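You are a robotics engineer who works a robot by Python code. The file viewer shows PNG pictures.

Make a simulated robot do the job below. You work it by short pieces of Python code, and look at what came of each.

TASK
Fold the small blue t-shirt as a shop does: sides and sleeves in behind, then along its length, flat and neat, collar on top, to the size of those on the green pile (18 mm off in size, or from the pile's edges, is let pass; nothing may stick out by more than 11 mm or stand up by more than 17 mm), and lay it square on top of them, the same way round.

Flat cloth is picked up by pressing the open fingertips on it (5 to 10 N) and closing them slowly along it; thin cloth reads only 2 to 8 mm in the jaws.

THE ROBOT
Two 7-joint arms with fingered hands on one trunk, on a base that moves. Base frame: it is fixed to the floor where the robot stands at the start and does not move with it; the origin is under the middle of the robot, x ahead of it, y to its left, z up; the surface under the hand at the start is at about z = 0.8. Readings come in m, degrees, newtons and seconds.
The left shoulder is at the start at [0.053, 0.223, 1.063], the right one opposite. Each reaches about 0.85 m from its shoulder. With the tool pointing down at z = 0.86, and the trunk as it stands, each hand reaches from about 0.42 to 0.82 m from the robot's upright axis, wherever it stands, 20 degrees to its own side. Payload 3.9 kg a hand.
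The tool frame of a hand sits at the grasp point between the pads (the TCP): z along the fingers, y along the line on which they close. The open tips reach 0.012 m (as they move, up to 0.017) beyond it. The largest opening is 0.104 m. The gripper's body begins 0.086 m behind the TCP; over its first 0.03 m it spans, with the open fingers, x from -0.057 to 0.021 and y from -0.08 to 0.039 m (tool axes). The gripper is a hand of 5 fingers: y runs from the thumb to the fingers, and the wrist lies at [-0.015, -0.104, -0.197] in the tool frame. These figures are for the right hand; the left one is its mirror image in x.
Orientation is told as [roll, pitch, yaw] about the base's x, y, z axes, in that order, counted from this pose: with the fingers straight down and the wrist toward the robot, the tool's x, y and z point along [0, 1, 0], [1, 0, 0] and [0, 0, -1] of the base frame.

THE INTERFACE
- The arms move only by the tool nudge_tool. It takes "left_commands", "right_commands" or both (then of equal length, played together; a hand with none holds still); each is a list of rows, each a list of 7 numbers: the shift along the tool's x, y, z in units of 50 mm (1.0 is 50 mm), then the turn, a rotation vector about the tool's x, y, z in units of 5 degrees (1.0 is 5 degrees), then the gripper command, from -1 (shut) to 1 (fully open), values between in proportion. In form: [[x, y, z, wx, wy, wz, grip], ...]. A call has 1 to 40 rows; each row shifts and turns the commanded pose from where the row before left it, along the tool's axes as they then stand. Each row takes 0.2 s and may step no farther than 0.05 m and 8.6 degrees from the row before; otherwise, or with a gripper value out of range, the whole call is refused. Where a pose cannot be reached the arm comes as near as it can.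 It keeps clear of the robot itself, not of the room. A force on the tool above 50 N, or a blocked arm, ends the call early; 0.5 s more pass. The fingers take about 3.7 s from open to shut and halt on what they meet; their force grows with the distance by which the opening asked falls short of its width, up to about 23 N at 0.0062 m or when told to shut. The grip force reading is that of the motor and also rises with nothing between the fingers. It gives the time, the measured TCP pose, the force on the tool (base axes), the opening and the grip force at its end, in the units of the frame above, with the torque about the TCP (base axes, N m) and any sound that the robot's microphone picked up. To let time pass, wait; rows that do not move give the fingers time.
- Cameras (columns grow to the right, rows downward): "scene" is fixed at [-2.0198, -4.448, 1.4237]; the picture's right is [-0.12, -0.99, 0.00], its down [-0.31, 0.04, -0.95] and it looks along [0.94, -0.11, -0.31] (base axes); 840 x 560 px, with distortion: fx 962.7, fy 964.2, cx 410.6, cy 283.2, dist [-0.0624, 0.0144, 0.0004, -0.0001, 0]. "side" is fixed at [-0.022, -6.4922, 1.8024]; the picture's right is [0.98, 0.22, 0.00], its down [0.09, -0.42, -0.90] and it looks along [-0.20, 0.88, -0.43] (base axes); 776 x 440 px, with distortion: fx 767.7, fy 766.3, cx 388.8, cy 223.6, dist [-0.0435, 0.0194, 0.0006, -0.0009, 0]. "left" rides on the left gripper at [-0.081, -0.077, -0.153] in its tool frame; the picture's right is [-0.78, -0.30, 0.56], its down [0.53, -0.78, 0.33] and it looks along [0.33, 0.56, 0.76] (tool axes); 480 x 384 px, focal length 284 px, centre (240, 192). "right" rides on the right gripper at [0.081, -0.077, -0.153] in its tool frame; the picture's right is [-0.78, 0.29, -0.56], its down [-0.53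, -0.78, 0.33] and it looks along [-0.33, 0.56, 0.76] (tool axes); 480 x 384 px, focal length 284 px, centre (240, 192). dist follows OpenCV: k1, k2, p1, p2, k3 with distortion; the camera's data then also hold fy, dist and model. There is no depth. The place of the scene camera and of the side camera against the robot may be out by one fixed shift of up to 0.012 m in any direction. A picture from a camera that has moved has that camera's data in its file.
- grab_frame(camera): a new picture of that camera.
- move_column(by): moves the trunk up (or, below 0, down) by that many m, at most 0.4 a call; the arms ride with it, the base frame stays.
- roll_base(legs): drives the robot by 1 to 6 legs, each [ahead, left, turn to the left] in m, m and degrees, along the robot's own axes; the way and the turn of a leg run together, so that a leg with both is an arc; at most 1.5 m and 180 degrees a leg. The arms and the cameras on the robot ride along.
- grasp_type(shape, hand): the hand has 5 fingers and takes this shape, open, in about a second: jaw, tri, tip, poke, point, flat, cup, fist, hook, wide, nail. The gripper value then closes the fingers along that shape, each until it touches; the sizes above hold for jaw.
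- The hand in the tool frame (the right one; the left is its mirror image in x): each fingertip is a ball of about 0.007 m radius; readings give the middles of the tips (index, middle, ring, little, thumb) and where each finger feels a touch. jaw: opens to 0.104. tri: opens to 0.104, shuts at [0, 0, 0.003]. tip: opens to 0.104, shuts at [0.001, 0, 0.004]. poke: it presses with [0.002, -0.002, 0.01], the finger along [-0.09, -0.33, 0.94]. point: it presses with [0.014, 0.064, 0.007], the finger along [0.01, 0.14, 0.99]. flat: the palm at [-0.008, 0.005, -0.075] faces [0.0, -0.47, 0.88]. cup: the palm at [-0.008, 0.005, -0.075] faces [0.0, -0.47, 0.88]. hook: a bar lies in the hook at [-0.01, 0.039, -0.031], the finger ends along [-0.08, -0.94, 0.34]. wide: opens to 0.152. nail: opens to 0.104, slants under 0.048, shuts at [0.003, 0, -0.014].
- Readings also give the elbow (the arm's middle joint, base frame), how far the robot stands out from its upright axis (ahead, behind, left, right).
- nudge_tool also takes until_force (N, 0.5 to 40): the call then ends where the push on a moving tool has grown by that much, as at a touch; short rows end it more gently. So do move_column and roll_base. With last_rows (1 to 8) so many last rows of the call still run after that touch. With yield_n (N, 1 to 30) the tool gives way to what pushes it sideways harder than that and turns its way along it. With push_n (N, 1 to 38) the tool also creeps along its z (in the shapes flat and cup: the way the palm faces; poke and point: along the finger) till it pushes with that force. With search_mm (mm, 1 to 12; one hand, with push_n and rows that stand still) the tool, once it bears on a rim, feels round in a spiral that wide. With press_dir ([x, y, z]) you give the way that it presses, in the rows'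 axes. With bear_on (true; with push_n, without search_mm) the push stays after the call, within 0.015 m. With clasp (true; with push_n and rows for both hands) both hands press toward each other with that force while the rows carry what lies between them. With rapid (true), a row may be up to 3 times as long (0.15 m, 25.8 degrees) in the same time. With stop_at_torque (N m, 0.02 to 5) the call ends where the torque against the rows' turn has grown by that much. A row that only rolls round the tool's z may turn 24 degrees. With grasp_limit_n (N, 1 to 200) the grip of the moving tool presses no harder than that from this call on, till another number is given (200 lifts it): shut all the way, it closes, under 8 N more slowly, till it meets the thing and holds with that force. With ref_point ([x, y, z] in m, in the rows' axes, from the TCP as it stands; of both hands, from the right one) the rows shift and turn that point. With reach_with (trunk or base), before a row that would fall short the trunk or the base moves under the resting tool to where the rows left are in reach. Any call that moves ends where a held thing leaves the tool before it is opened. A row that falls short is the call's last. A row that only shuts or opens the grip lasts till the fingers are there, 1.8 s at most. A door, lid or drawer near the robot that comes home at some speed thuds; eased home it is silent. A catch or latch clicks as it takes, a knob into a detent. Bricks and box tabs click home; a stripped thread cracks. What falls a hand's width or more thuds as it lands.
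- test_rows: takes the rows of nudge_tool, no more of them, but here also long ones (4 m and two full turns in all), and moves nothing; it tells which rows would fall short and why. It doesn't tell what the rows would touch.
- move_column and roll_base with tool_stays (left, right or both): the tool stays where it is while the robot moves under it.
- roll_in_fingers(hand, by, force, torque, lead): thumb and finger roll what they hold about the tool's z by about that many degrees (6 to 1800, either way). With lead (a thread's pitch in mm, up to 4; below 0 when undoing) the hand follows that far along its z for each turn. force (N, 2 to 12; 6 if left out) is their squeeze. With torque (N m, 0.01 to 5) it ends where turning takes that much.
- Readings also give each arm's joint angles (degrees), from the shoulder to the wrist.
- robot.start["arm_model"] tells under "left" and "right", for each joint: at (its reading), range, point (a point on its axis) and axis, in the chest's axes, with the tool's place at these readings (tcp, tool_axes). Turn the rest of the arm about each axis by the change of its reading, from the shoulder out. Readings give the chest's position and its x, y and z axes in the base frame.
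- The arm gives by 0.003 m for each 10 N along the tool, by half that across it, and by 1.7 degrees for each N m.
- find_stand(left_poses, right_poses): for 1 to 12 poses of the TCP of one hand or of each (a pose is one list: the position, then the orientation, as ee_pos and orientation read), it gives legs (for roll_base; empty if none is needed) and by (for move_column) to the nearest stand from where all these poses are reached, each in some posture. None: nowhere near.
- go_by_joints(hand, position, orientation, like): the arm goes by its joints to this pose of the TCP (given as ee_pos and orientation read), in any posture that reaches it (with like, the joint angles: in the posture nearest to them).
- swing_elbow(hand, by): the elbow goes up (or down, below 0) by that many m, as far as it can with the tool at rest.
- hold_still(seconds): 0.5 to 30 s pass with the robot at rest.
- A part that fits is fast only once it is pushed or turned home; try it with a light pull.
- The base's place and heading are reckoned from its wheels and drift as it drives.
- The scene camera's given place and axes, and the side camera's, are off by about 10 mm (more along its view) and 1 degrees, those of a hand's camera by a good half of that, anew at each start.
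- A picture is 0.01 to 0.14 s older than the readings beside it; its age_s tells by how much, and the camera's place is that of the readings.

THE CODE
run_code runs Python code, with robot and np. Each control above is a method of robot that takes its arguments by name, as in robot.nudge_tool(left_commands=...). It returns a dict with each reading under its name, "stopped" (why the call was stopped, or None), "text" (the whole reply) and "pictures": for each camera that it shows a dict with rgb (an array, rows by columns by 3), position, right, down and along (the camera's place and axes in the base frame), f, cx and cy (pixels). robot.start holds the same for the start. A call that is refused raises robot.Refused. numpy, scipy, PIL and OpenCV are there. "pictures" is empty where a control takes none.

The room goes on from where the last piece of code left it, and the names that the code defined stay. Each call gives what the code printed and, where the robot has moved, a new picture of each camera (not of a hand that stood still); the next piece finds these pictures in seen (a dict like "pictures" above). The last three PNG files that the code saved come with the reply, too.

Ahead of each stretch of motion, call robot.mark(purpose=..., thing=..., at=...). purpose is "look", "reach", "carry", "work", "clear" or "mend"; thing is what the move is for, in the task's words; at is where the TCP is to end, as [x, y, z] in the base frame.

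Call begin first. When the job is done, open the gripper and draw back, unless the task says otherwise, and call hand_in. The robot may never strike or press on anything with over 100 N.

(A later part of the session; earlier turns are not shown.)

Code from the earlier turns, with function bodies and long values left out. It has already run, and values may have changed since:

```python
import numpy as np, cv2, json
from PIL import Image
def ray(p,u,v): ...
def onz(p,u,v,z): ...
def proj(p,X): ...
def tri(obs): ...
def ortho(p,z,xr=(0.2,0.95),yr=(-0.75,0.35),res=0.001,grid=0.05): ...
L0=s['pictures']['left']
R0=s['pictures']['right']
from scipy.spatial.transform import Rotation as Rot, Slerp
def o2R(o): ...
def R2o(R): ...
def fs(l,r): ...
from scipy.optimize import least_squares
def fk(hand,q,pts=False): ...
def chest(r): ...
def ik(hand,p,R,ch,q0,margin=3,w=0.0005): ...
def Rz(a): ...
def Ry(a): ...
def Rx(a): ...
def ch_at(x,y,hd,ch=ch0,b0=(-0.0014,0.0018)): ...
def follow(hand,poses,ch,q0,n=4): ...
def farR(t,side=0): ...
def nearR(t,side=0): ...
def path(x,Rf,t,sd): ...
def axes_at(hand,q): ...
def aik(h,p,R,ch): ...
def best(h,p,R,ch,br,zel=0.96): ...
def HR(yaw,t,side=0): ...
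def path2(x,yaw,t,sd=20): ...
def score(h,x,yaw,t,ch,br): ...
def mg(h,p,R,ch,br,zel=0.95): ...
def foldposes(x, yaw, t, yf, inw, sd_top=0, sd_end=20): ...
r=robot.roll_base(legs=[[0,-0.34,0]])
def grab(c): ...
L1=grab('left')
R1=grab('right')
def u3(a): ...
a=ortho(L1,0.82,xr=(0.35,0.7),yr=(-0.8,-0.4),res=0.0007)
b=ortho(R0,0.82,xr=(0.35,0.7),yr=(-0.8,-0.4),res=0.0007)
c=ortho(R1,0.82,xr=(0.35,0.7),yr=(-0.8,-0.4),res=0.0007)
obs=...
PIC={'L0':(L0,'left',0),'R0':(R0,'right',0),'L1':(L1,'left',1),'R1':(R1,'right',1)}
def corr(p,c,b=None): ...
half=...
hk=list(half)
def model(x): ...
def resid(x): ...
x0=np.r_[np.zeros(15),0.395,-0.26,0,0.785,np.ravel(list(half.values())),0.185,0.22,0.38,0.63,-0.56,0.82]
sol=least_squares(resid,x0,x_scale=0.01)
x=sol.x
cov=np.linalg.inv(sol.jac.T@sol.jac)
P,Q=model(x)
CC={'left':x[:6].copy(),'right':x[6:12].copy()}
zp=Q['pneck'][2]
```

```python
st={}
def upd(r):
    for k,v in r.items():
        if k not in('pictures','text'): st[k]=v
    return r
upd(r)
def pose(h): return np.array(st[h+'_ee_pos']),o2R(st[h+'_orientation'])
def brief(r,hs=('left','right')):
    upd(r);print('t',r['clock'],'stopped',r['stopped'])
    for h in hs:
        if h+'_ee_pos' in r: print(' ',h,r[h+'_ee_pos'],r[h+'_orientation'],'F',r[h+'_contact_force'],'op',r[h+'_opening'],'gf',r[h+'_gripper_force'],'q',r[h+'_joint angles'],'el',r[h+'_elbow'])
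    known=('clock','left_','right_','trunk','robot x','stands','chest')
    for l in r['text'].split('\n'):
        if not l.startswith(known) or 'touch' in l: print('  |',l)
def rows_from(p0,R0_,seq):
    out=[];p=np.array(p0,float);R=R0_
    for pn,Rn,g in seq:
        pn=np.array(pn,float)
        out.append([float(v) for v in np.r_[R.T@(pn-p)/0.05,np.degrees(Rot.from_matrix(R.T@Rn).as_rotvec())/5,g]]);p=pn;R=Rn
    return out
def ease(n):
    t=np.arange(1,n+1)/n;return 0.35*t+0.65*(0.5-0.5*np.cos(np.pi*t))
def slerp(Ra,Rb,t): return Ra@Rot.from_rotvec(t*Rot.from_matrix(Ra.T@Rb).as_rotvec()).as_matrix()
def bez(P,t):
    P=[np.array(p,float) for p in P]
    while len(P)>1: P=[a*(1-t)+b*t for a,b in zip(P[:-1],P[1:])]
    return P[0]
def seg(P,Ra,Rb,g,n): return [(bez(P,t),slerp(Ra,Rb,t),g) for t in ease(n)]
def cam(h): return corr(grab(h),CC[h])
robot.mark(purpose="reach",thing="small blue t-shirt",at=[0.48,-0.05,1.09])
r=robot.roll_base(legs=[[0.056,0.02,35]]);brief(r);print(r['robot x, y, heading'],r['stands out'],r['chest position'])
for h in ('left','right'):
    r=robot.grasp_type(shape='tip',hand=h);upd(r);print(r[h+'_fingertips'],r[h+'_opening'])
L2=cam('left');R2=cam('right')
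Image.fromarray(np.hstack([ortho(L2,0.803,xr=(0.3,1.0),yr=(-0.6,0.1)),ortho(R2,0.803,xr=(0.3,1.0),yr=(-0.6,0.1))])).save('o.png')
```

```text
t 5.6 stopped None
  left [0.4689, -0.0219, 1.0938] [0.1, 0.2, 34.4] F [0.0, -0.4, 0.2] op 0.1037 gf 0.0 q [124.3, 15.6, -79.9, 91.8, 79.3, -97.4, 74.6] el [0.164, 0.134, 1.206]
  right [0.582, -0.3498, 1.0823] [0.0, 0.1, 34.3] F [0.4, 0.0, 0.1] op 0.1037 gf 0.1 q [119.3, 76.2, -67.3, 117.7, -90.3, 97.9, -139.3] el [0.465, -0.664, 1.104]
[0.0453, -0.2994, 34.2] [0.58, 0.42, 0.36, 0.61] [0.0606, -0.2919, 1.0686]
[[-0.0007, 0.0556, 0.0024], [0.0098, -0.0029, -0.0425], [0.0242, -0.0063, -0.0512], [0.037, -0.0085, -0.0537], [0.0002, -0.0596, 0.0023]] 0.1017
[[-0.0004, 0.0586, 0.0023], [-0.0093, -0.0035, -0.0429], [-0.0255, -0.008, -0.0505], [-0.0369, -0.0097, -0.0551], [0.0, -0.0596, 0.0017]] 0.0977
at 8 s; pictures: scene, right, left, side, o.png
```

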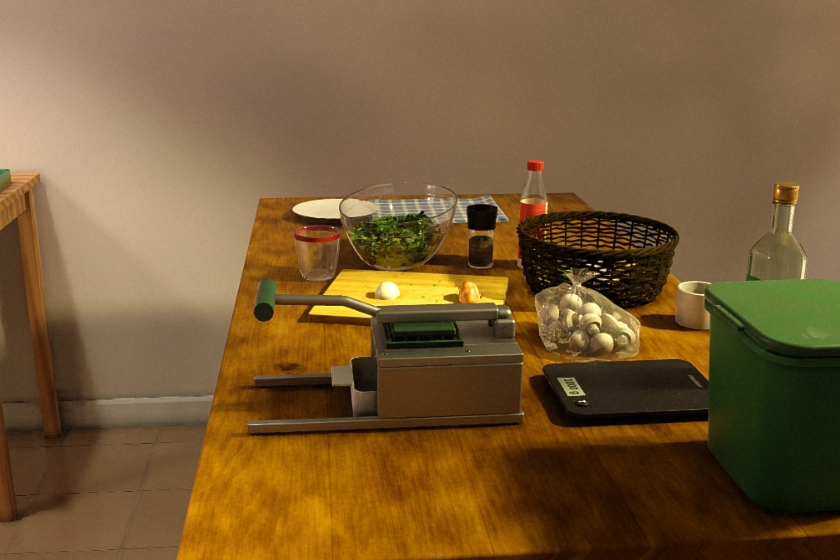

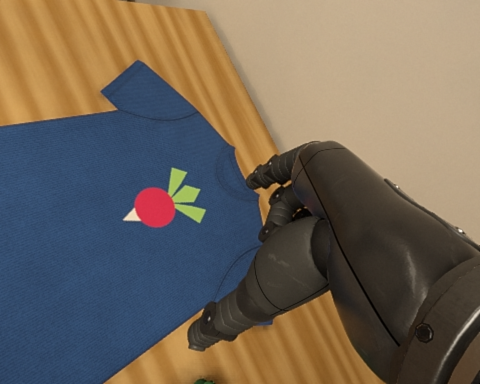

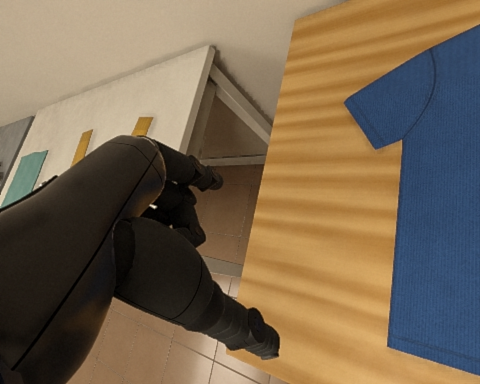

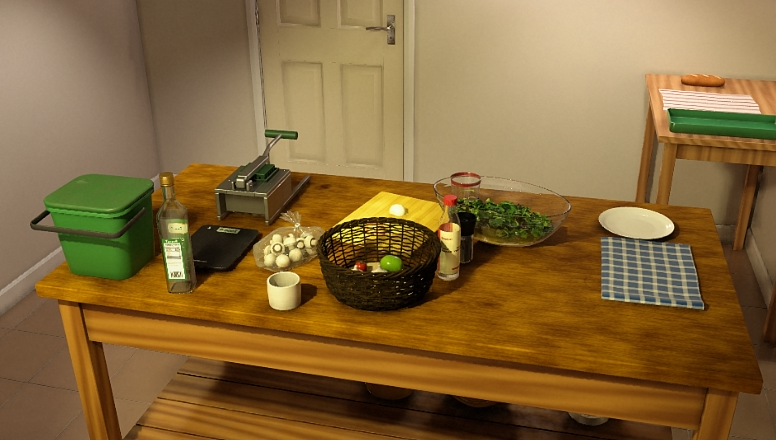

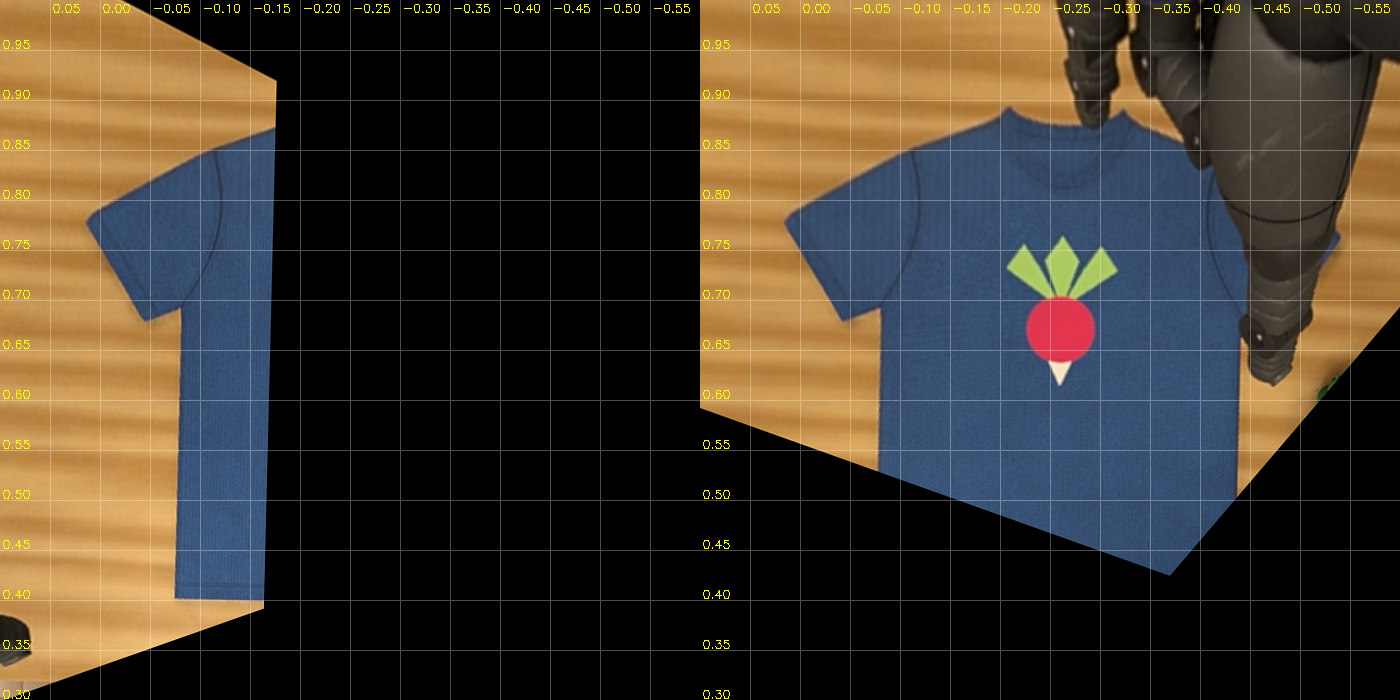

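```python
def gop(op): return -1+2*op/0.104
SH0=np.array([0.399,-0.2566]);TH=-0.016
def shp(a,b,z): return np.r_[SH0+Rz(np.degrees(TH))[:2,:2]@[a,b],z]
ZT=0.80
def test(L,R):
    kw={}
    if L: kw['left_commands']=rows_from(*pose('left'),L)
    if R: kw['right_commands']=rows_from(*pose('right'),R)
    t=robot.test_rows(**kw)['text']
    return '\n'.join(l for l in t.split('\n') if 'fingertips' not in l)
def plan(a,yaw,t,sdtop,s_top=0.15,end=-0.02):
    g=gop(0.04)
    f=lambda sd=0:HR(yaw,t,sd)
    return [(shp(a,0.1,ZT+0.08),f(),g),(shp(a,0.1,ZT+0.013),f(),g),(shp(a,0.1-s_top/2,ZT+0.105),f(sdtop/2),g),(shp(a,0.1-s_top,ZT+0.2),f(sdtop),g),(shp(a,0.1-end-0.09,ZT+0.1),f(-12),g),(shp(a,0.1-end,ZT+0.018),f(-25),g)]
for tn,tf,sd in [(15,30,-20),(15,35,-20),(10,35,0),(25,35,-20),(0,25,-20)]:
    print(tn,tf,sd,test(plan(0.02,-90,tn,sd),plan(0.447,90,tf,0)))
```

```text
15 30 -20 right hand would fall short: row 1, 2, 3, 4, 5, 6 (row 1: joint 7 at its end (1 is at the shoulder); short by 0.188 m and 31.0 degrees; another posture of the arm reaches the last pose; with reach_with the robot looks for a place from which the rows are in reach)
15 35 -20 right hand would fall short: row 1, 2, 3, 4, 5, 6 (row 1: joint 7 at its end (1 is at the shoulder); short by 0.183 m and 31.0 degrees; another posture of the arm reaches the last pose; with reach_with the robot looks for a place from which the rows are in reach)
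10 35 0 right hand would fall short: row 1, 2, 3, 4, 5, 6 (row 1: joint 7 at its end (1 is at the shoulder); short by 0.183 m and 31.0 degrees; another posture of the arm reaches the last pose; with reach_with the robot looks for a place from which the rows are in reach)
25 35 -20 right hand would fall short: row 1, 2, 3, 4, 5, 6 (row 1: joint 7 at its end (1 is at the shoulder); short by 0.183 m and 31.0 degrees; another posture of the arm reaches the last pose; with reach_with the robot looks for a place from which the rows are in reach)
0 25 -20 right hand would fall short: row 1, 2, 3, 4, 5, 6 (row 1: joint 7 at its end (1 is at the shoulder); short by 0.209 m and 33.0 degrees; the last pose is in reach with the trunk moved by -0.15 m; with reach_with the robot looks for a place from which the rows are in reach)
at 12 s; pictures: scene, side
```

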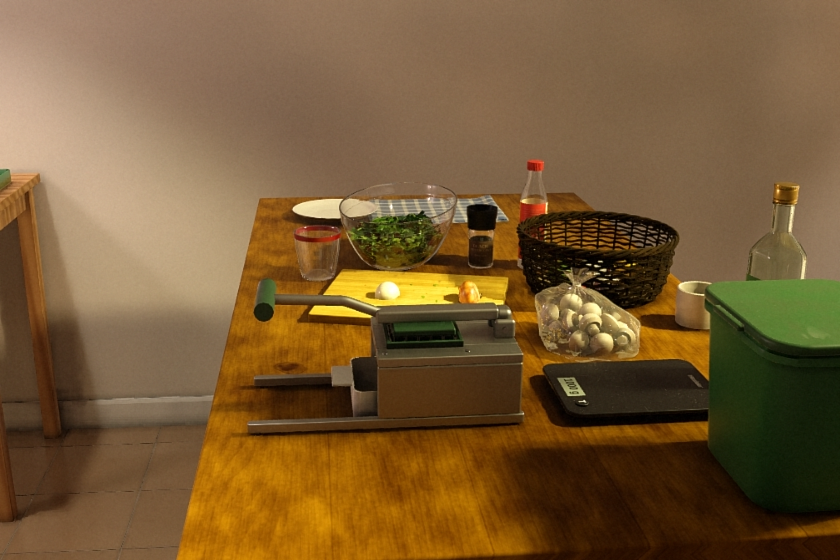

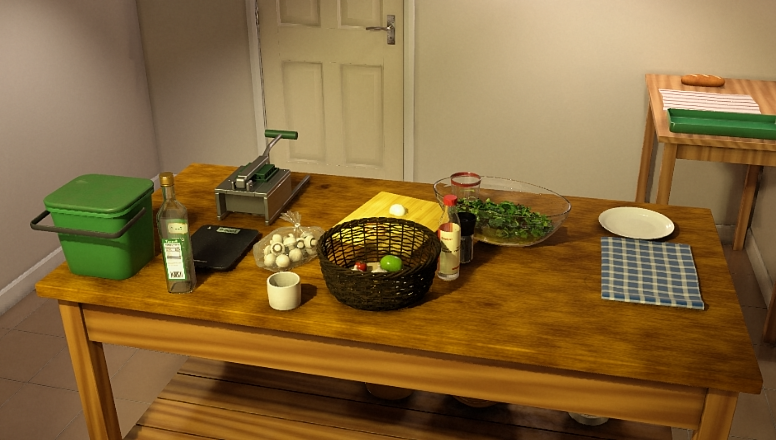

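```python
ch=chest(st)
for yaw,t in [(90,30),(-90,30)]:
  for p,R,g in [plan(0.447,yaw,t,0)[i] for i in (0,3,5)]:
    o=aik('right',p,R,ch)
    print(yaw,t,p.round(3))
    if o is None: print(None);continue
    for br in (1,-1):
        oo=o[(np.sign(o[:,5])==br)&(o[:,7]>8)]
        for a in oo[::max(1,len(oo)//5)]: print('   ',a[:8].round(),a[8:].round(2))
print('left')
for p,R,g in [plan(0.02,-90,15,-20)[i] for i in (0,3,5)]:
    o=aik('left',p,R,ch);print(p.round(3))
    oo=o[(np.sign(o[:,5])==-1)&(o[:,7]>8)]
    for a in oo[::max(1,len(oo)//5)]: print('   ',a[:8].round(),a[8:].round(2))
```

```text
90 30 [ 0.848 -0.164  0.88 ]
    [  70.   19.   -3.   56. -144.   77.  108.   20.] [ 0.51 -0.38  0.93]
    [ 99. -11.  91.  56. 133.  73.  62.  12.] [ 0.46 -0.23  1.06]
    [116.  -5. 131.  56. 101.  55.  52.  16.] [ 0.47 -0.27  1.15]
    [101.  42. -97.  56. -76.  42. 123.  49.] [ 0.54 -0.48  1.07]
    [  79.   36.  -45.   56. -112.   62.  121.   51.] [ 0.53 -0.45  0.98]
    [ 70.  19.  -3.  56.  36. -77. -72.  38.] [ 0.51 -0.38  0.93]
    [ 79.  -3.  45.  56.  -8. -83. -97.  20.] [ 0.47 -0.27  0.97]
    [ 101.  -11.   97.   56.  -51.  -71. -120.   12.] [ 0.46 -0.23  1.08]
    [ 114.   38. -127.   56.  132.  -31.  -66.   20.] [ 0.54 -0.46  1.12]
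    [ 84.  39. -59.  56.  77. -56. -57.  54.] [ 0.54 -0.47  1.01]
90 30 [ 0.845 -0.314  1.   ]
    [  77.   39.   -6.   64. -127.   93.  109.   22.] [ 0.53 -0.48  0.99]
    [105.   0.  78.  64. 136.  97.  58.  18.] [ 0.5  -0.29  1.11]
    [132.   5. 124.  64.  91.  71.  47.  23.] [ 0.47 -0.33  1.23]
    [109.  60. -83.  64. -77.  62. 116.  53.] [ 0.52 -0.58  1.1 ]
    [  77.   42.  -11.   64. -122.   91.  111.   24.] [ 0.53 -0.5   0.99]
    [ 77.  39.  -6.  64.  53. -93. -71.  22.] [ 0.53 -0.48  0.99]
    [  87.   11.   43.   64.   -4. -107. -101.    8.] [ 0.52 -0.34  1.01]
    [ 115.   -1.   93.   64.  -60.  -89. -128.   22.] [ 0.49 -0.29  1.15]
    [ 136.   56. -132.   64.  133.  -48.  -74.   15.] [ 0.5  -0.58  1.17]
    [ 85.  53. -37.  64.  77. -79. -64.  36.] [ 0.53 -0.55  1.03]
    [-56. 121.  71.  64. 117. -55. -68.  10.] [ 0.51 -0.58  1.13]
90 30 [ 0.848 -0.144  0.818]
    [ 83.  -1.  31.  30. 155.  72.  94.   9.] [ 0.48 -0.28  0.99]
    [ 91.  -7.  73.  30. 118.  65.  85.  16.] [ 0.47 -0.25  1.02]
    [101.  -7. 115.  30.  78.  54.  84.  16.] [ 0.48 -0.25  1.07]
    [ 102.   19. -121.   30.  -68.   51.  118.   26.] [ 0.53 -0.35  1.07]
    [  92.   20.  -77.   30. -109.   62.  119.   28.] [ 0.53 -0.36  1.03]
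    [  83.   14.  -33.   30. -146.   71.  111.   18.] [ 0.51 -0.34  0.99]
    [ 81.   7.  -4.  30.   7. -74. -76.  28.] [ 0.5  -0.31  0.98]
    [ 86.  -5.  49.  30. -41. -70. -90.  18.] [ 0.48 -0.26  1.  ]
    [ 98.  -8. 103.  30. -90. -57. -97.  15.] [ 0.47 -0.25  1.06]
    [ 102.   19. -121.   30.  112.  -51.  -62.   26.] [ 0.53 -0.35  1.07]
    [ 89.  19. -64.  30.  60. -65. -63.  28.] [ 0.53 -0.35  1.02]
    [ 81.   9.  -9.  30.  12. -73. -75.  28.] [ 0.5  -0.32  0.98]
-90 30 [ 0.848 -0.164  0.88 ]
None
-90 30 [ 0.845 -0.314  1.   ]
    [ 83.   5.  10.  54. 122. 107. -83.   8.] [ 0.5  -0.3   0.99]
    [ 87.  -5.  32.  54. 100.  96. -87.  18.] [ 0.47 -0.26  1.01]
    [ 94. -12.  55.  54.  79.  85. -86.  11.] [ 0.45 -0.23  1.05]
    [123. -13. 125.  54.  10.  63. -64.  10.] [ 0.43 -0.24  1.19]
    [ 124.   30. -127.   54. -103.   98.  -32.   17.] [ 0.52 -0.43  1.18]
    [  83.    5.   10.   54.  -58. -107.   97.    8.] [ 0.5  -0.3   0.99]
    [ 86.  -3.  26.  54. -75. -99.  94.  16.] [ 0.48 -0.27  1.01]
    [ 90.  -9.  43.  54. -91. -91.  93.  14.] [ 0.46 -0.24  1.03]
    [  96.  -14.   61.   54. -107.  -82.   94.    9.] [ 0.45 -0.22  1.06]
    [ 124.   30. -127.   54.   77.  -98.  148.   17.] [ 0.52 -0.43  1.18]
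    [ 116.   34. -107.   54.   60. -106.  145.    9.] [ 0.53 -0.44  1.14]
-90 30 [ 0.848 -0.144  0.818]
None
left
[ 0.421 -0.157  0.88 ]
    [  57.   -3.  -38.  104.   67. -106.  -52.    9.] [0.19 0.03 0.86]
    [ 68.   8. -52. 104.  80. -89. -48.  26.] [0.18 0.1  0.91]
    [ 82.  16. -69. 104.  93. -72. -47.  39.] [0.18 0.15 0.98]
    [ 98.  19. -88. 104. 106. -56. -50.  40.] [0.18 0.17 1.06]
    [ 115.   17. -107.  104.  125.  -40.  -60.   39.] [0.17 0.15 1.15]
[ 0.418 -0.307  1.   ]
    [ 68. -14. -44. 102.  77. -87. -32.   9.] [ 0.25 -0.    0.91]
    [ 82.  -2. -58. 102.  91. -67. -30.  21.] [0.24 0.07 0.98]
    [ 98.   5. -74. 102. 108. -48. -34.  28.] [0.23 0.11 1.07]
    [116.   7. -92. 102. 134. -32. -49.  30.] [0.21 0.11 1.16]
    [ 148.   -3. -124.  102. -135.  -31. -121.   20.] [0.17 0.01 1.3 ]
[ 0.421 -0.137  0.818]
    [  38.   -8.  -17.   96.   71. -106.  -73.    9.] [ 0.14 -0.03  0.79]
    [ 44.   6. -31.  96.  85. -91. -69.  24.] [0.12 0.05 0.81]
    [ 53.  18. -48.  96.  98. -74. -70.  41.] [0.11 0.12 0.85]
    [ 67.  26. -68.  96. 114. -59. -75.  48.] [0.11 0.17 0.91]
    [ 84.  29. -90.  96. 134. -46. -86.  30.] [0.12 0.19 0.99]
at 12 s; pictures: none, as the robot has not moved
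```

```python
RF=HR(90,33);RN=HR(-90,15)
pF=shp(0.447,0.1,ZT+0.09)
o=aik('right',pF,RF,ch);oo=o[(o[:,5]<0)&(o[:,2]<-50)&(o[:,2]>-75)&(o[:,0]>0)];qT=oo[len(oo)//2];print(qT.round(2))
q0=np.array(st['right_joint angles'])
for t in np.linspace(0,1,9):
    T,RT,P=fk('right',q0*(1-t)+qT[:7]*t,True)
    print((ch[1]@T+ch[0]).round(2),(ch[1]@P[5]+ch[0]).round(2),(ch[1]@P[3]+ch[0]).round(2))
```

```text
[ 84.88  41.15 -60.99  59.5   76.19 -53.77 -54.61  57.5    0.54  -0.48
   1.01]
[ 0.58 -0.35  1.08] [ 0.5  -0.42  1.28] [ 0.47 -0.66  1.1 ]
[ 0.53 -0.25  1.12] [ 0.54 -0.4   1.28] [ 0.48 -0.64  1.1 ]
[ 0.51 -0.18  1.2 ] [ 0.58 -0.38  1.27] [ 0.5  -0.62  1.1 ]
[ 0.55 -0.15  1.3 ] [ 0.62 -0.36  1.25] [ 0.51 -0.6   1.09]
[ 0.65 -0.15  1.35] [ 0.65 -0.34  1.23] [ 0.52 -0.57  1.08]
[ 0.79 -0.17  1.32] [ 0.68 -0.32  1.2 ] [ 0.53 -0.55  1.07]
[ 0.89 -0.18  1.2 ] [ 0.71 -0.3   1.16] [ 0.54 -0.52  1.05]
[ 0.92 -0.18  1.04] [ 0.74 -0.28  1.11] [ 0.54 -0.5   1.03]
[ 0.85 -0.16  0.89] [ 0.75 -0.27  1.06] [ 0.54 -0.48  1.01]
at 12 s; pictures: none, as the robot has not moved
```

```python
pN=shp(0.02,0.1,ZT+0.075)
robot.mark(purpose="reach",thing="small blue t-shirt, hem at the left side fold",at=pN.round(3).tolist())
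p,R=pose('left')
sq=seg([p,pN+[0.02,0.03,0.13],pN],R,RN,gop(0.04),21)
rows=rows_from(p,R,sq);print(np.abs(np.array(rows))[:,3:6].max(),robot.test_rows(left_commands=rows)['text'].split('\n')[0])
r=robot.nudge_tool(left_commands=rows);brief(r);print(r['left_fingertips'])
if r['stopped'] is None and np.linalg.norm(np.array(r['left_ee_pos'])-pN)<0.01:
    robot.mark(purpose="reach",thing="small blue t-shirt, left shoulder",at=pF.round(3).tolist())
    r=robot.go_by_joints(hand='right',position=pF.tolist(),orientation=R2o(RF).tolist(),like=qT[:7].tolist());brief(r)
L3=cam('left');R3=cam('right')
```

```text
1.6119299296594896 every row is in reach
t 18.4 stopped None
  left [0.4187, -0.1563, 0.8764] [15.0, -0.1, -90.0] F [0.2, -0.4, -0.5] op 0.0395 gf 0.2 q [90.9, 19.3, -79.6, 104.9, 99.6, -62.4, -47.4] el [0.173, 0.166, 1.024]
  right [0.5818, -0.3502, 1.0824] [0.0, 0.1, 34.3] F [0.1, -0.1, -0.4] op 0.0977 gf 0.0 q [119.3, 76.2, -67.3, 117.8, -90.3, 97.9, -139.3] el [0.465, -0.664, 1.104]
  | left joints allow a turn about the tool's z of: [150.0, -180.0]
[[-0.0006, 0.0264, 0.0048], [0.0089, -0.0043, -0.0473], [0.0246, -0.0073, -0.0564], [0.0355, -0.0077, -0.0608], [0.0008, -0.0276, 0.0029]]
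t 24.7 stopped None
  left [0.4192, -0.1565, 0.8762] [15.0, -0.1, -90.0] F [-0.2, -0.1, -0.1] op 0.0395 gf 0.0 q [91.0, 19.2, -79.6, 105.1, 99.5, -62.4, -47.1] el [0.174, 0.166, 1.024]
  right [0.8473, -0.1643, 0.89] [-33.1, 0.1, 90.1] F [-0.8, 1.4, 0.6] op 0.0977 gf 0.1 q [84.5, 41.5, -60.1, 61.0, 75.1, -54.3, -53.7] el [0.54, -0.48, 1.009]
at 26 s; pictures: scene, right, left, side
```

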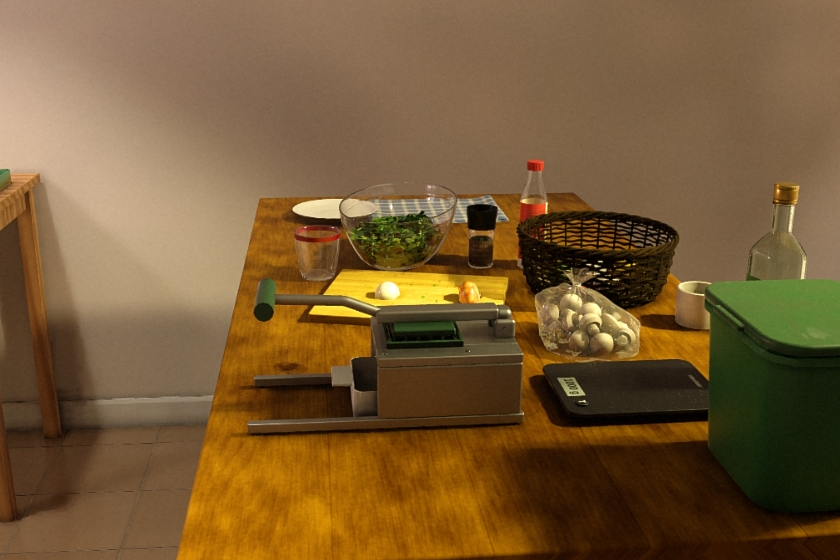

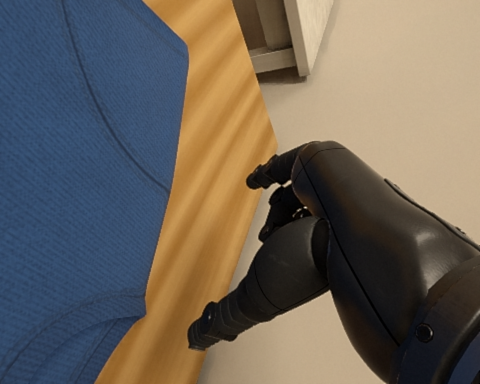

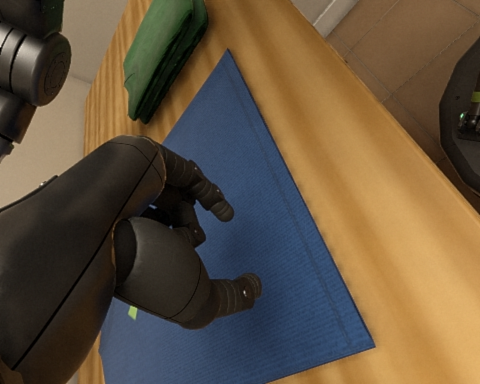

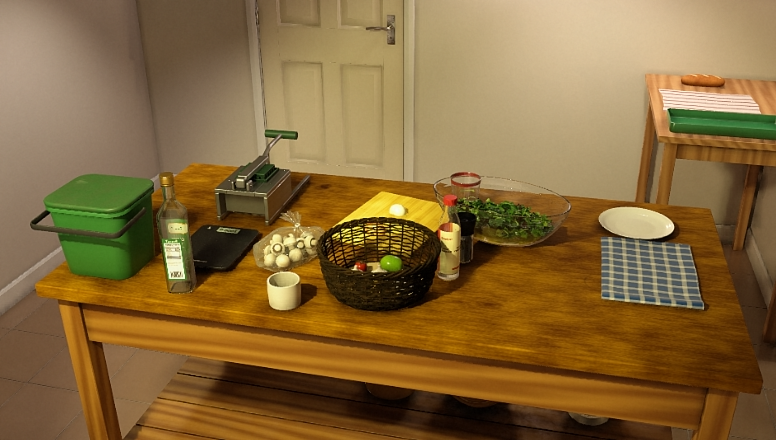

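```python
def mark_pts(im,pts,xr,yr,res,col=(255,0,0)):
    for p in pts: cv2.circle(im,(int((yr[1]-p[1])/res),int((xr[1]-p[0])/res)),4,col,1)
    return im
xr=(0.3,0.6);yr=(-0.48,-0.03)
a=mark_pts(ortho(L3,0.803,xr=xr,yr=yr,res=0.0005),[pN,shp(0,0.179,0),shp(0,-0.179,0)],xr,yr,0.0005)
xr=(0.7,0.95);yr=(-0.4,0.05)
b=mark_pts(ortho(R3,0.803,xr=xr,yr=yr,res=0.0005),[pF,shp(0.4926,0.0572,0),shp(0.4455,0.152,0),shp(0.3717,0.2766,0)],xr,yr,0.0005)
Image.fromarray(np.vstack([b[:,:900],a[:,:900]])).save('o.png')
Image.fromarray(L3['rgb']).resize((1440,1152),Image.LANCZOS).save('l.png')
for uv in [(440,110),(445,80),(479,42),(445,150),(479,195)]: print(onz(L3,*uv,0.25).round(2))
print(tri([(L3,375,347.5),(L2,388.5,346),(corr(L0,CC['left']),*u3((1350,1039)))]))
print(tri([(L3,228.5,48.5),(corr(L1,CC['left']),*u3((1431,1035)))]))
print(tri([(R3,146,315),(R2,235,148),(corr(L0,CC['left']),*u3((1019,149)))]))
```

```text
[ 0.24 -0.46  0.25]
[ 0.19 -0.52  0.25]
[ 0.1  -0.54  0.25]
[ 0.29 -0.38  0.25]
[ 0.31 -0.26  0.25]
(array([ 0.40090613, -0.07758663,  0.79873844]), [np.float64(0.0014397899927043618), np.float64(0.0024680193690930787), np.float64(0.0014968021893215198)])
(array([ 0.39178574, -0.43630292,  0.80045383]), [np.float64(0.002313228197765032), np.float64(0.0023132281977650613)])
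(array([ 0.90005868, -0.20939508,  0.79661737]), [np.float64(0.0006033216497373185), np.float64(0.00047298702584913443), np.float64(0.0006039564994738529)])
at 26 s; pictures: o.png, l.png
```

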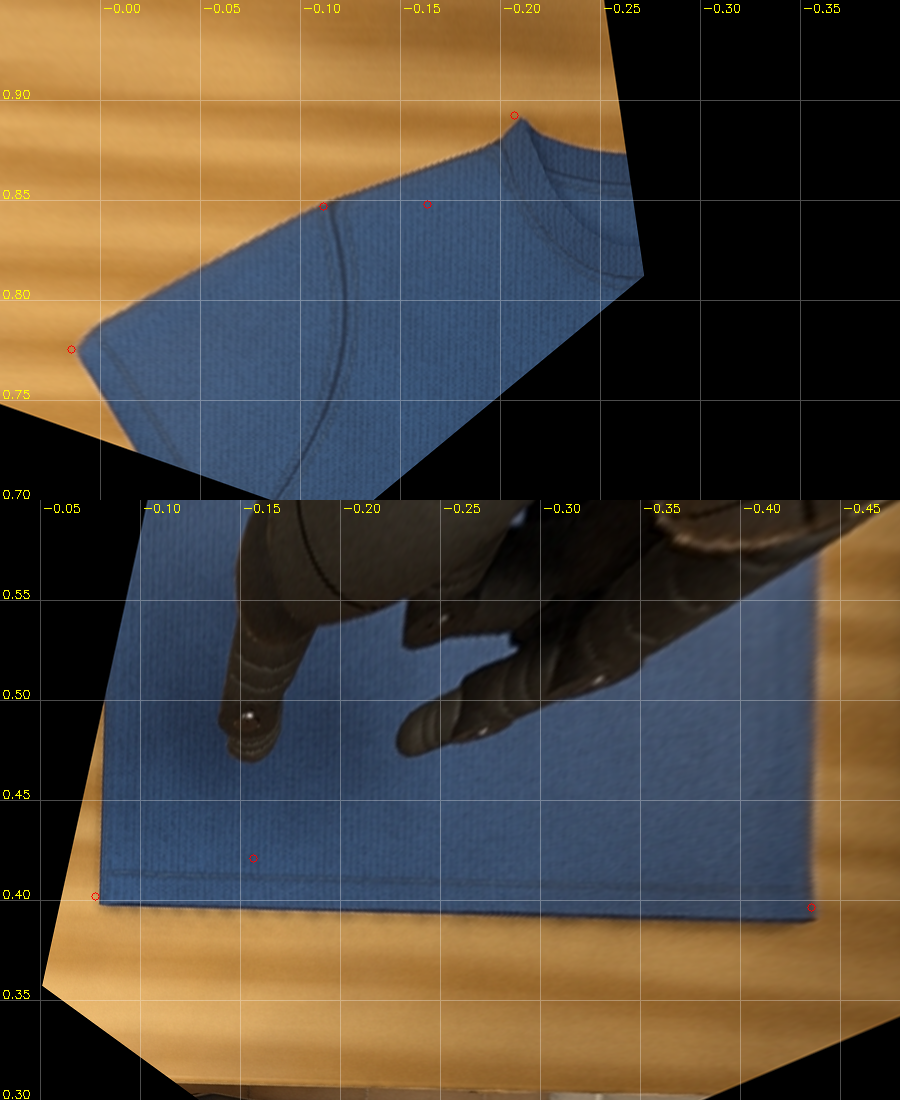

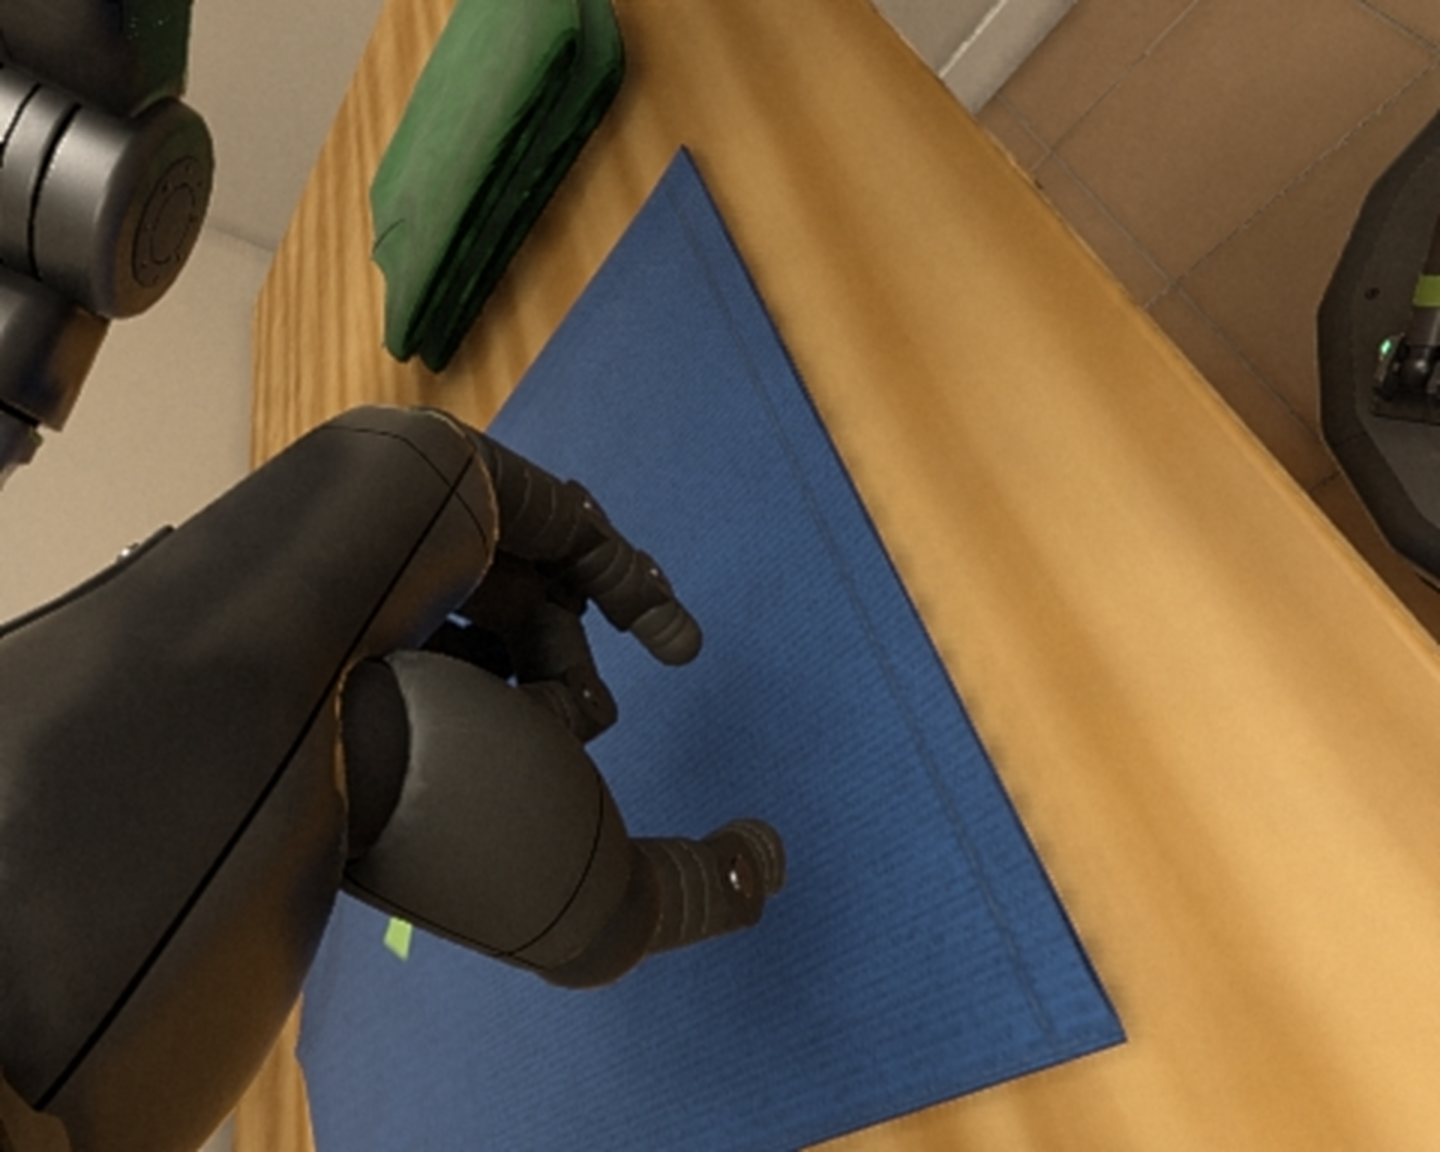

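```python
RF=HR(90,33,2);RN=HR(-90,15,-2)
pN=np.array([0.416,-0.158,0.821]);pF=np.array([0.846,-0.166,0.821])
robot.mark(purpose="reach",thing="small blue t-shirt, left side fold line",at=[0.416,-0.158,0.81])
g4=gop(0.04)
pl,Rl=pose('left');pr,Rr=pose('right')
r=robot.nudge_tool(left_commands=rows_from(pl,Rl,seg([pl,pN],Rl,RN,g4,11)),right_commands=rows_from(pr,Rr,seg([pr,pF],Rr,RF,g4,11)));brief(r)
print(r['left_fingertips'],r['right_fingertips'])
```

```text
t 29.2 stopped None
  left [0.4162, -0.1576, 0.8207] [14.9, -2.1, -90.0] F [0.3, -0.5, -0.9] op 0.0395 gf 0.1 q [84.1, 20.5, -82.2, 104.9, 95.4, -58.1, -50.7] el [0.163, 0.166, 0.986]
  right [0.847, -0.1658, 0.8206] [-33.0, -1.8, 90.1] F [-0.9, 1.6, 1.0] op 0.0388 gf 0.0 q [76.3, 41.5, -58.7, 60.2, 75.6, -46.0, -56.5] el [0.531, -0.486, 0.974]
  | left joints allow a turn about the tool's z of: [150.0, -130.0]
  | right joints allow a turn about the tool's z of: [170.0, -40.0]
[[-0.0006, 0.0264, 0.0048], [0.0089, -0.0043, -0.0473], [0.0246, -0.0073, -0.0564], [0.0355, -0.0077, -0.0608], [0.0008, -0.0276, 0.0029]] [[-0.0002, 0.0267, 0.0038], [-0.0093, -0.0036, -0.0472], [-0.025, -0.0076, -0.0547], [-0.0368, -0.0086, -0.0618], [0.0001, -0.0275, 0.0023]]
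at 29 s; pictures: scene, right, left, side
```

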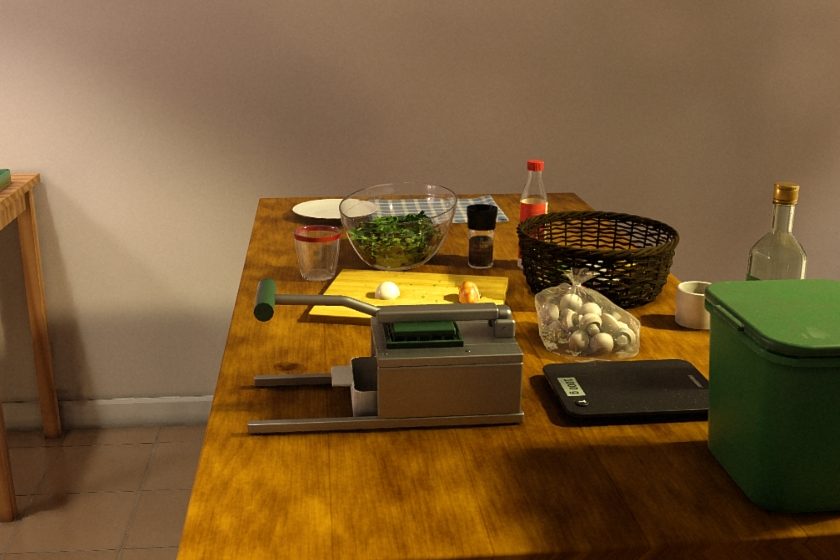

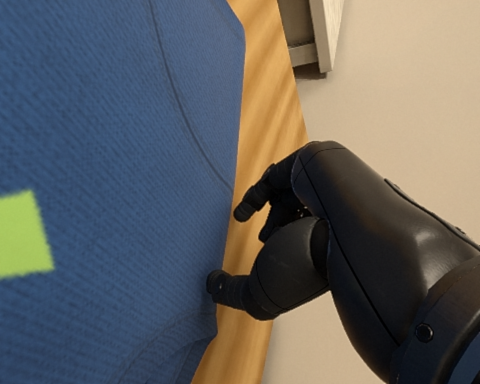

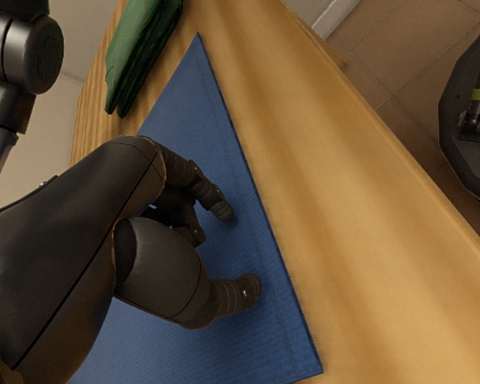

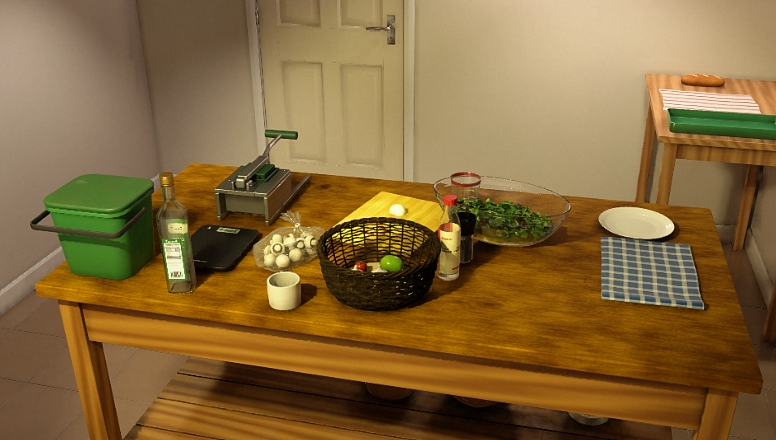

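```python
F0={h:np.array(st[h+'_contact_force']) for h in('left','right')}
pl,Rl=pose('left');pr,Rr=pose('right')
sl=[(pl+[0,0,-0.002*i],Rl,g4) for i in range(1,11)]
sr=[(pr+[-0.005*min(1,i/3),0,-0.002*i],Rr,g4) for i in range(1,11)]
r=robot.nudge_tool(left_commands=rows_from(pl,Rl,sl),right_commands=rows_from(pr,Rr,sr),until_force=4);brief(r)
print(r['left_fingertips'],r['right_fingertips'])
```

```text
t 31.0 stopped stopped in row 6 (left hand): the force on the tool changed by as much as was asked; the commanded pose now lies on the row's line, as far along as the tool got
  left [0.4163, -0.1577, 0.8138] [14.9, -2.0, -90.0] F [0.1, -0.4, 0.6] op 0.0399 gf 0.0 q [83.4, 20.4, -82.6, 104.6, 94.7, -57.8, -51.0] el [0.162, 0.165, 0.982]
  right [0.8416, -0.1654, 0.8137] [-32.9, -2.3, 90.0] F [-0.4, 1.3, 1.3] op 0.0405 gf 0.0 q [75.0, 42.0, -58.5, 61.7, 75.1, -45.1, -55.4] el [0.53, -0.49, 0.97]
  | left joints allow a turn about the tool's z of: [150.0, -130.0]
  | right joints allow a turn about the tool's z of: [170.0, -40.0]
  | stopped in row 6 (left hand): the force on the tool changed by as much as was asked; the commanded pose now lies on the row's line, as far along as the tool got
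[[-0.0006, 0.0264, 0.0048], [0.0089, -0.0043, -0.0473], [0.0246, -0.0073, -0.0564], [0.0355, -0.0077, -0.0608], [0.0008, -0.0276, 0.0029]] [[-0.0002, 0.0267, 0.0038], [-0.0093, -0.0036, -0.0472], [-0.025, -0.0076, -0.0547], [-0.0368, -0.0086, -0.0618], [0.0001, -0.0275, 0.0023]]
at 31 s; pictures: scene, right, left, side
```

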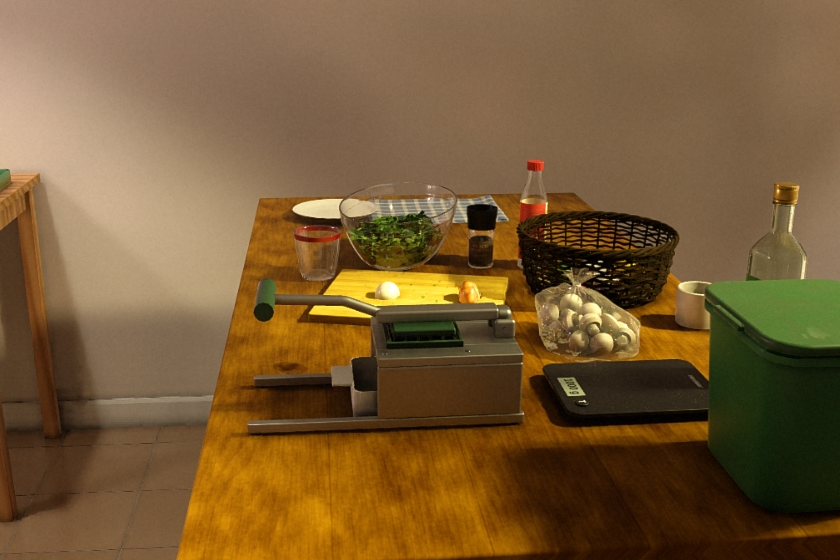

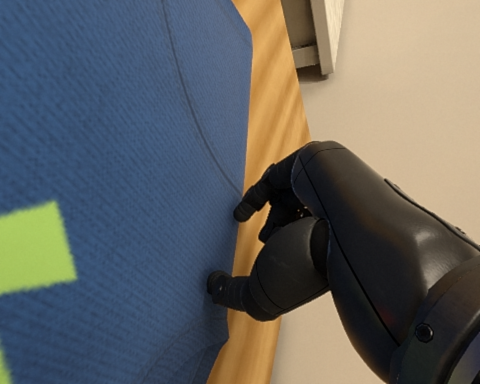

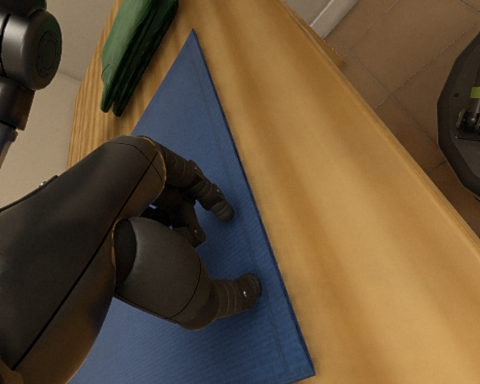

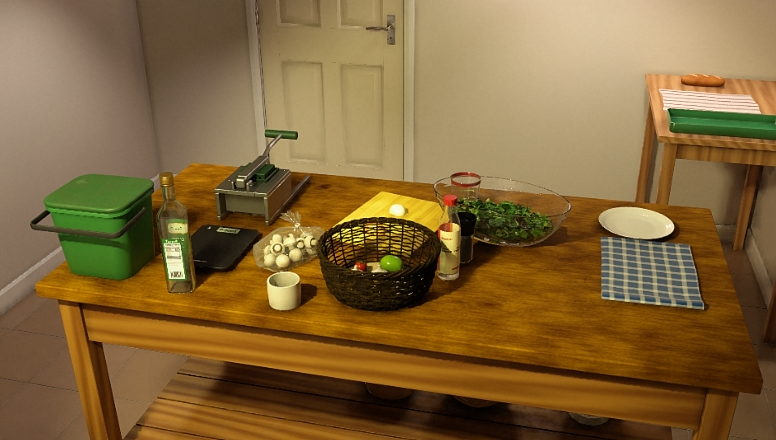

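```python
z7=[[0,0,0,0,0,0,g4]]*5
r=robot.nudge_tool(left_commands=z7,right_commands=z7,push_n=7);print(r['text']);upd(r)
```

```text
clock: 32.2
left_ee_pos: [0.416, -0.1578, 0.8132]
left_orientation: [15.1, -1.8, -89.9]
left_contact_force: [-1.4, 0.1, 6.3]
left_mean force: [-1.43, 0.03, 5.91]
left_wrist_torque: [0.24, 0.01, 0.07]
left_opening: 0.0403
left_gripper_force: 0.0
left_shape: tip
left_fingertips: [[-0.0006, 0.0264, 0.0048], [0.0089, -0.0043, -0.0473], [0.0246, -0.0073, -0.0564], [0.0355, -0.0077, -0.0608], [0.0008, -0.0276, 0.0029]]
left_touch: [-, -, -, -, [-0.0025, -0.0322, 0.0123]]
left_joint angles: [83.3, 20.2, -82.7, 104.3, 94.4, -57.8, -51.0]
left_elbow: [0.163, 0.164, 0.982]
right_ee_pos: [0.8428, -0.1651, 0.8131]
right_orientation: [-33.2, -2.2, 90.0]
right_contact_force: [-3.0, 1.0, 6.6]
right_mean force: [-1.7, 1.14, 4.12]
right_wrist_torque: [-0.35, -0.06, -0.18]
right_opening: 0.0414
right_gripper_force: 0.0
right_shape: tip
right_fingertips: [[-0.0002, 0.0267, 0.0038], [-0.0093, -0.0036, -0.0472], [-0.025, -0.0076, -0.0547], [-0.0368, -0.0086, -0.0618], [0.0001, -0.0275, 0.0023]]
right_touch: [-, -, -, -, [0.0022, -0.0315, 0.0113]]
right_joint angles: [75.0, 41.5, -58.4, 60.7, 75.3, -44.8, -56.2]
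right_elbow: [0.53, -0.487, 0.969]
left joints allow a turn about the tool's z of: [150.0, -130.0]
right joints allow a turn about the tool's z of: [170.0, -40.0]
trunk travel left (down, up): [-0.186, 0.206]
robot x, y, heading: [0.0453, -0.2994, 34.2]
stands out: [0.77, 0.42, 0.38, 0.5]
chest position: [0.0595, -0.2913, 1.0681]
chest axes: [[0.8163, 0.5573, -0.1518], [-0.5638, 0.8259, 0.0005], [0.1257, 0.0852, 0.9884]]
at 32 s; pictures: scene, side
```

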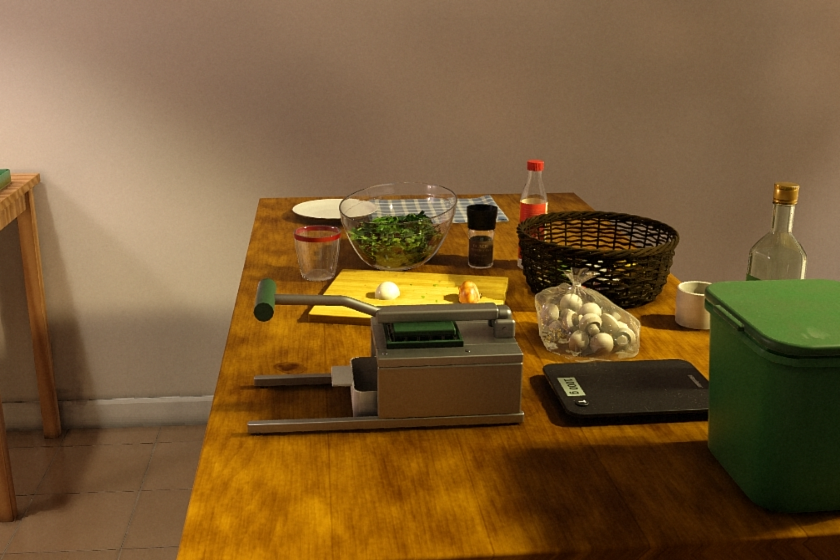

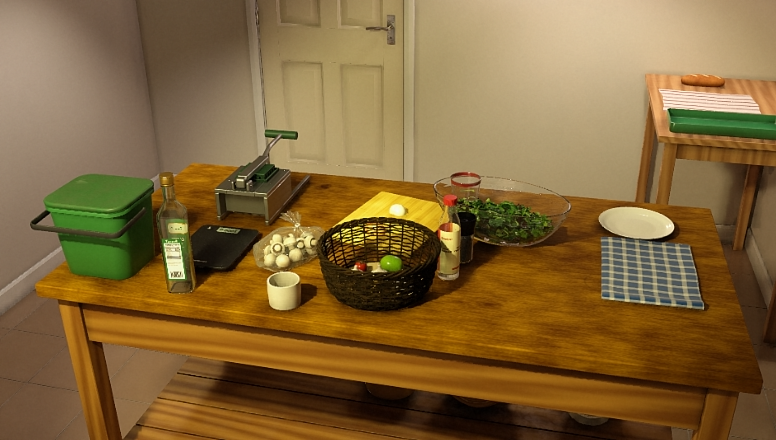

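```python
cm={}
for h,c in (('left',[-0.0025,-0.0322,0.0123]),('right',[0.0022,-0.0315,0.0113])):
    p,R=pose(h);C=p+R@c;I=p+R@np.array(st[h+'_fingertips'][0]);gap=I[2]-0.007-C[2]
    ang=np.degrees((gap+0.0003)/0.058)*(1 if h=='left' else -1)
    print(h,C.round(4),I.round(4),gap,ang)
    cm[h]=rows_from(p,R,[(C+Rx(ang*t)@(p-C),Rx(ang*t)@R,g4) for t in (0.5,1,1,1,1)])
r=robot.nudge_tool(left_commands=cm['left'],right_commands=cm['right'],push_n=8);brief(r)
```

```text
left [ 0.4167 -0.126   0.7997] [ 0.4167 -0.1843  0.8092] 0.0025728565293554606 2.8379750737701612
right [ 0.8471 -0.1962  0.8012] [ 0.845  -0.1383  0.8111] 0.0028184601972119916 -3.0805966875824393
t 33.8 stopped None
  left [0.4162, -0.1592, 0.8131] [15.3, 0.6, -89.9] F [-1.1, 0.9, 9.4] op 0.0372 gf 0.0 q [84.5, 19.2, -83.6, 104.8, 92.4, -58.5, -48.8] el [0.169, 0.162, 0.988]
  right [0.8437, -0.164, 0.8126] [-33.2, 0.6, 90.0] F [-2.5, 0.4, 8.7] op 0.0391 gf 0.1 q [76.5, 40.2, -59.6, 59.2, 73.5, -46.9, -55.7] el [0.532, -0.479, 0.973]
  | left_touch: [[-0.0024, 0.0281, 0.0125], -, -, -, -]
  | right_touch: [[0.0023, 0.0283, 0.0125], -, -, -, -]
  | left joints allow a turn about the tool's z of: [160.0, -120.0]
  | right joints allow a turn about the tool's z of: [160.0, -40.0]
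at 34 s; pictures: scene, left, side
```

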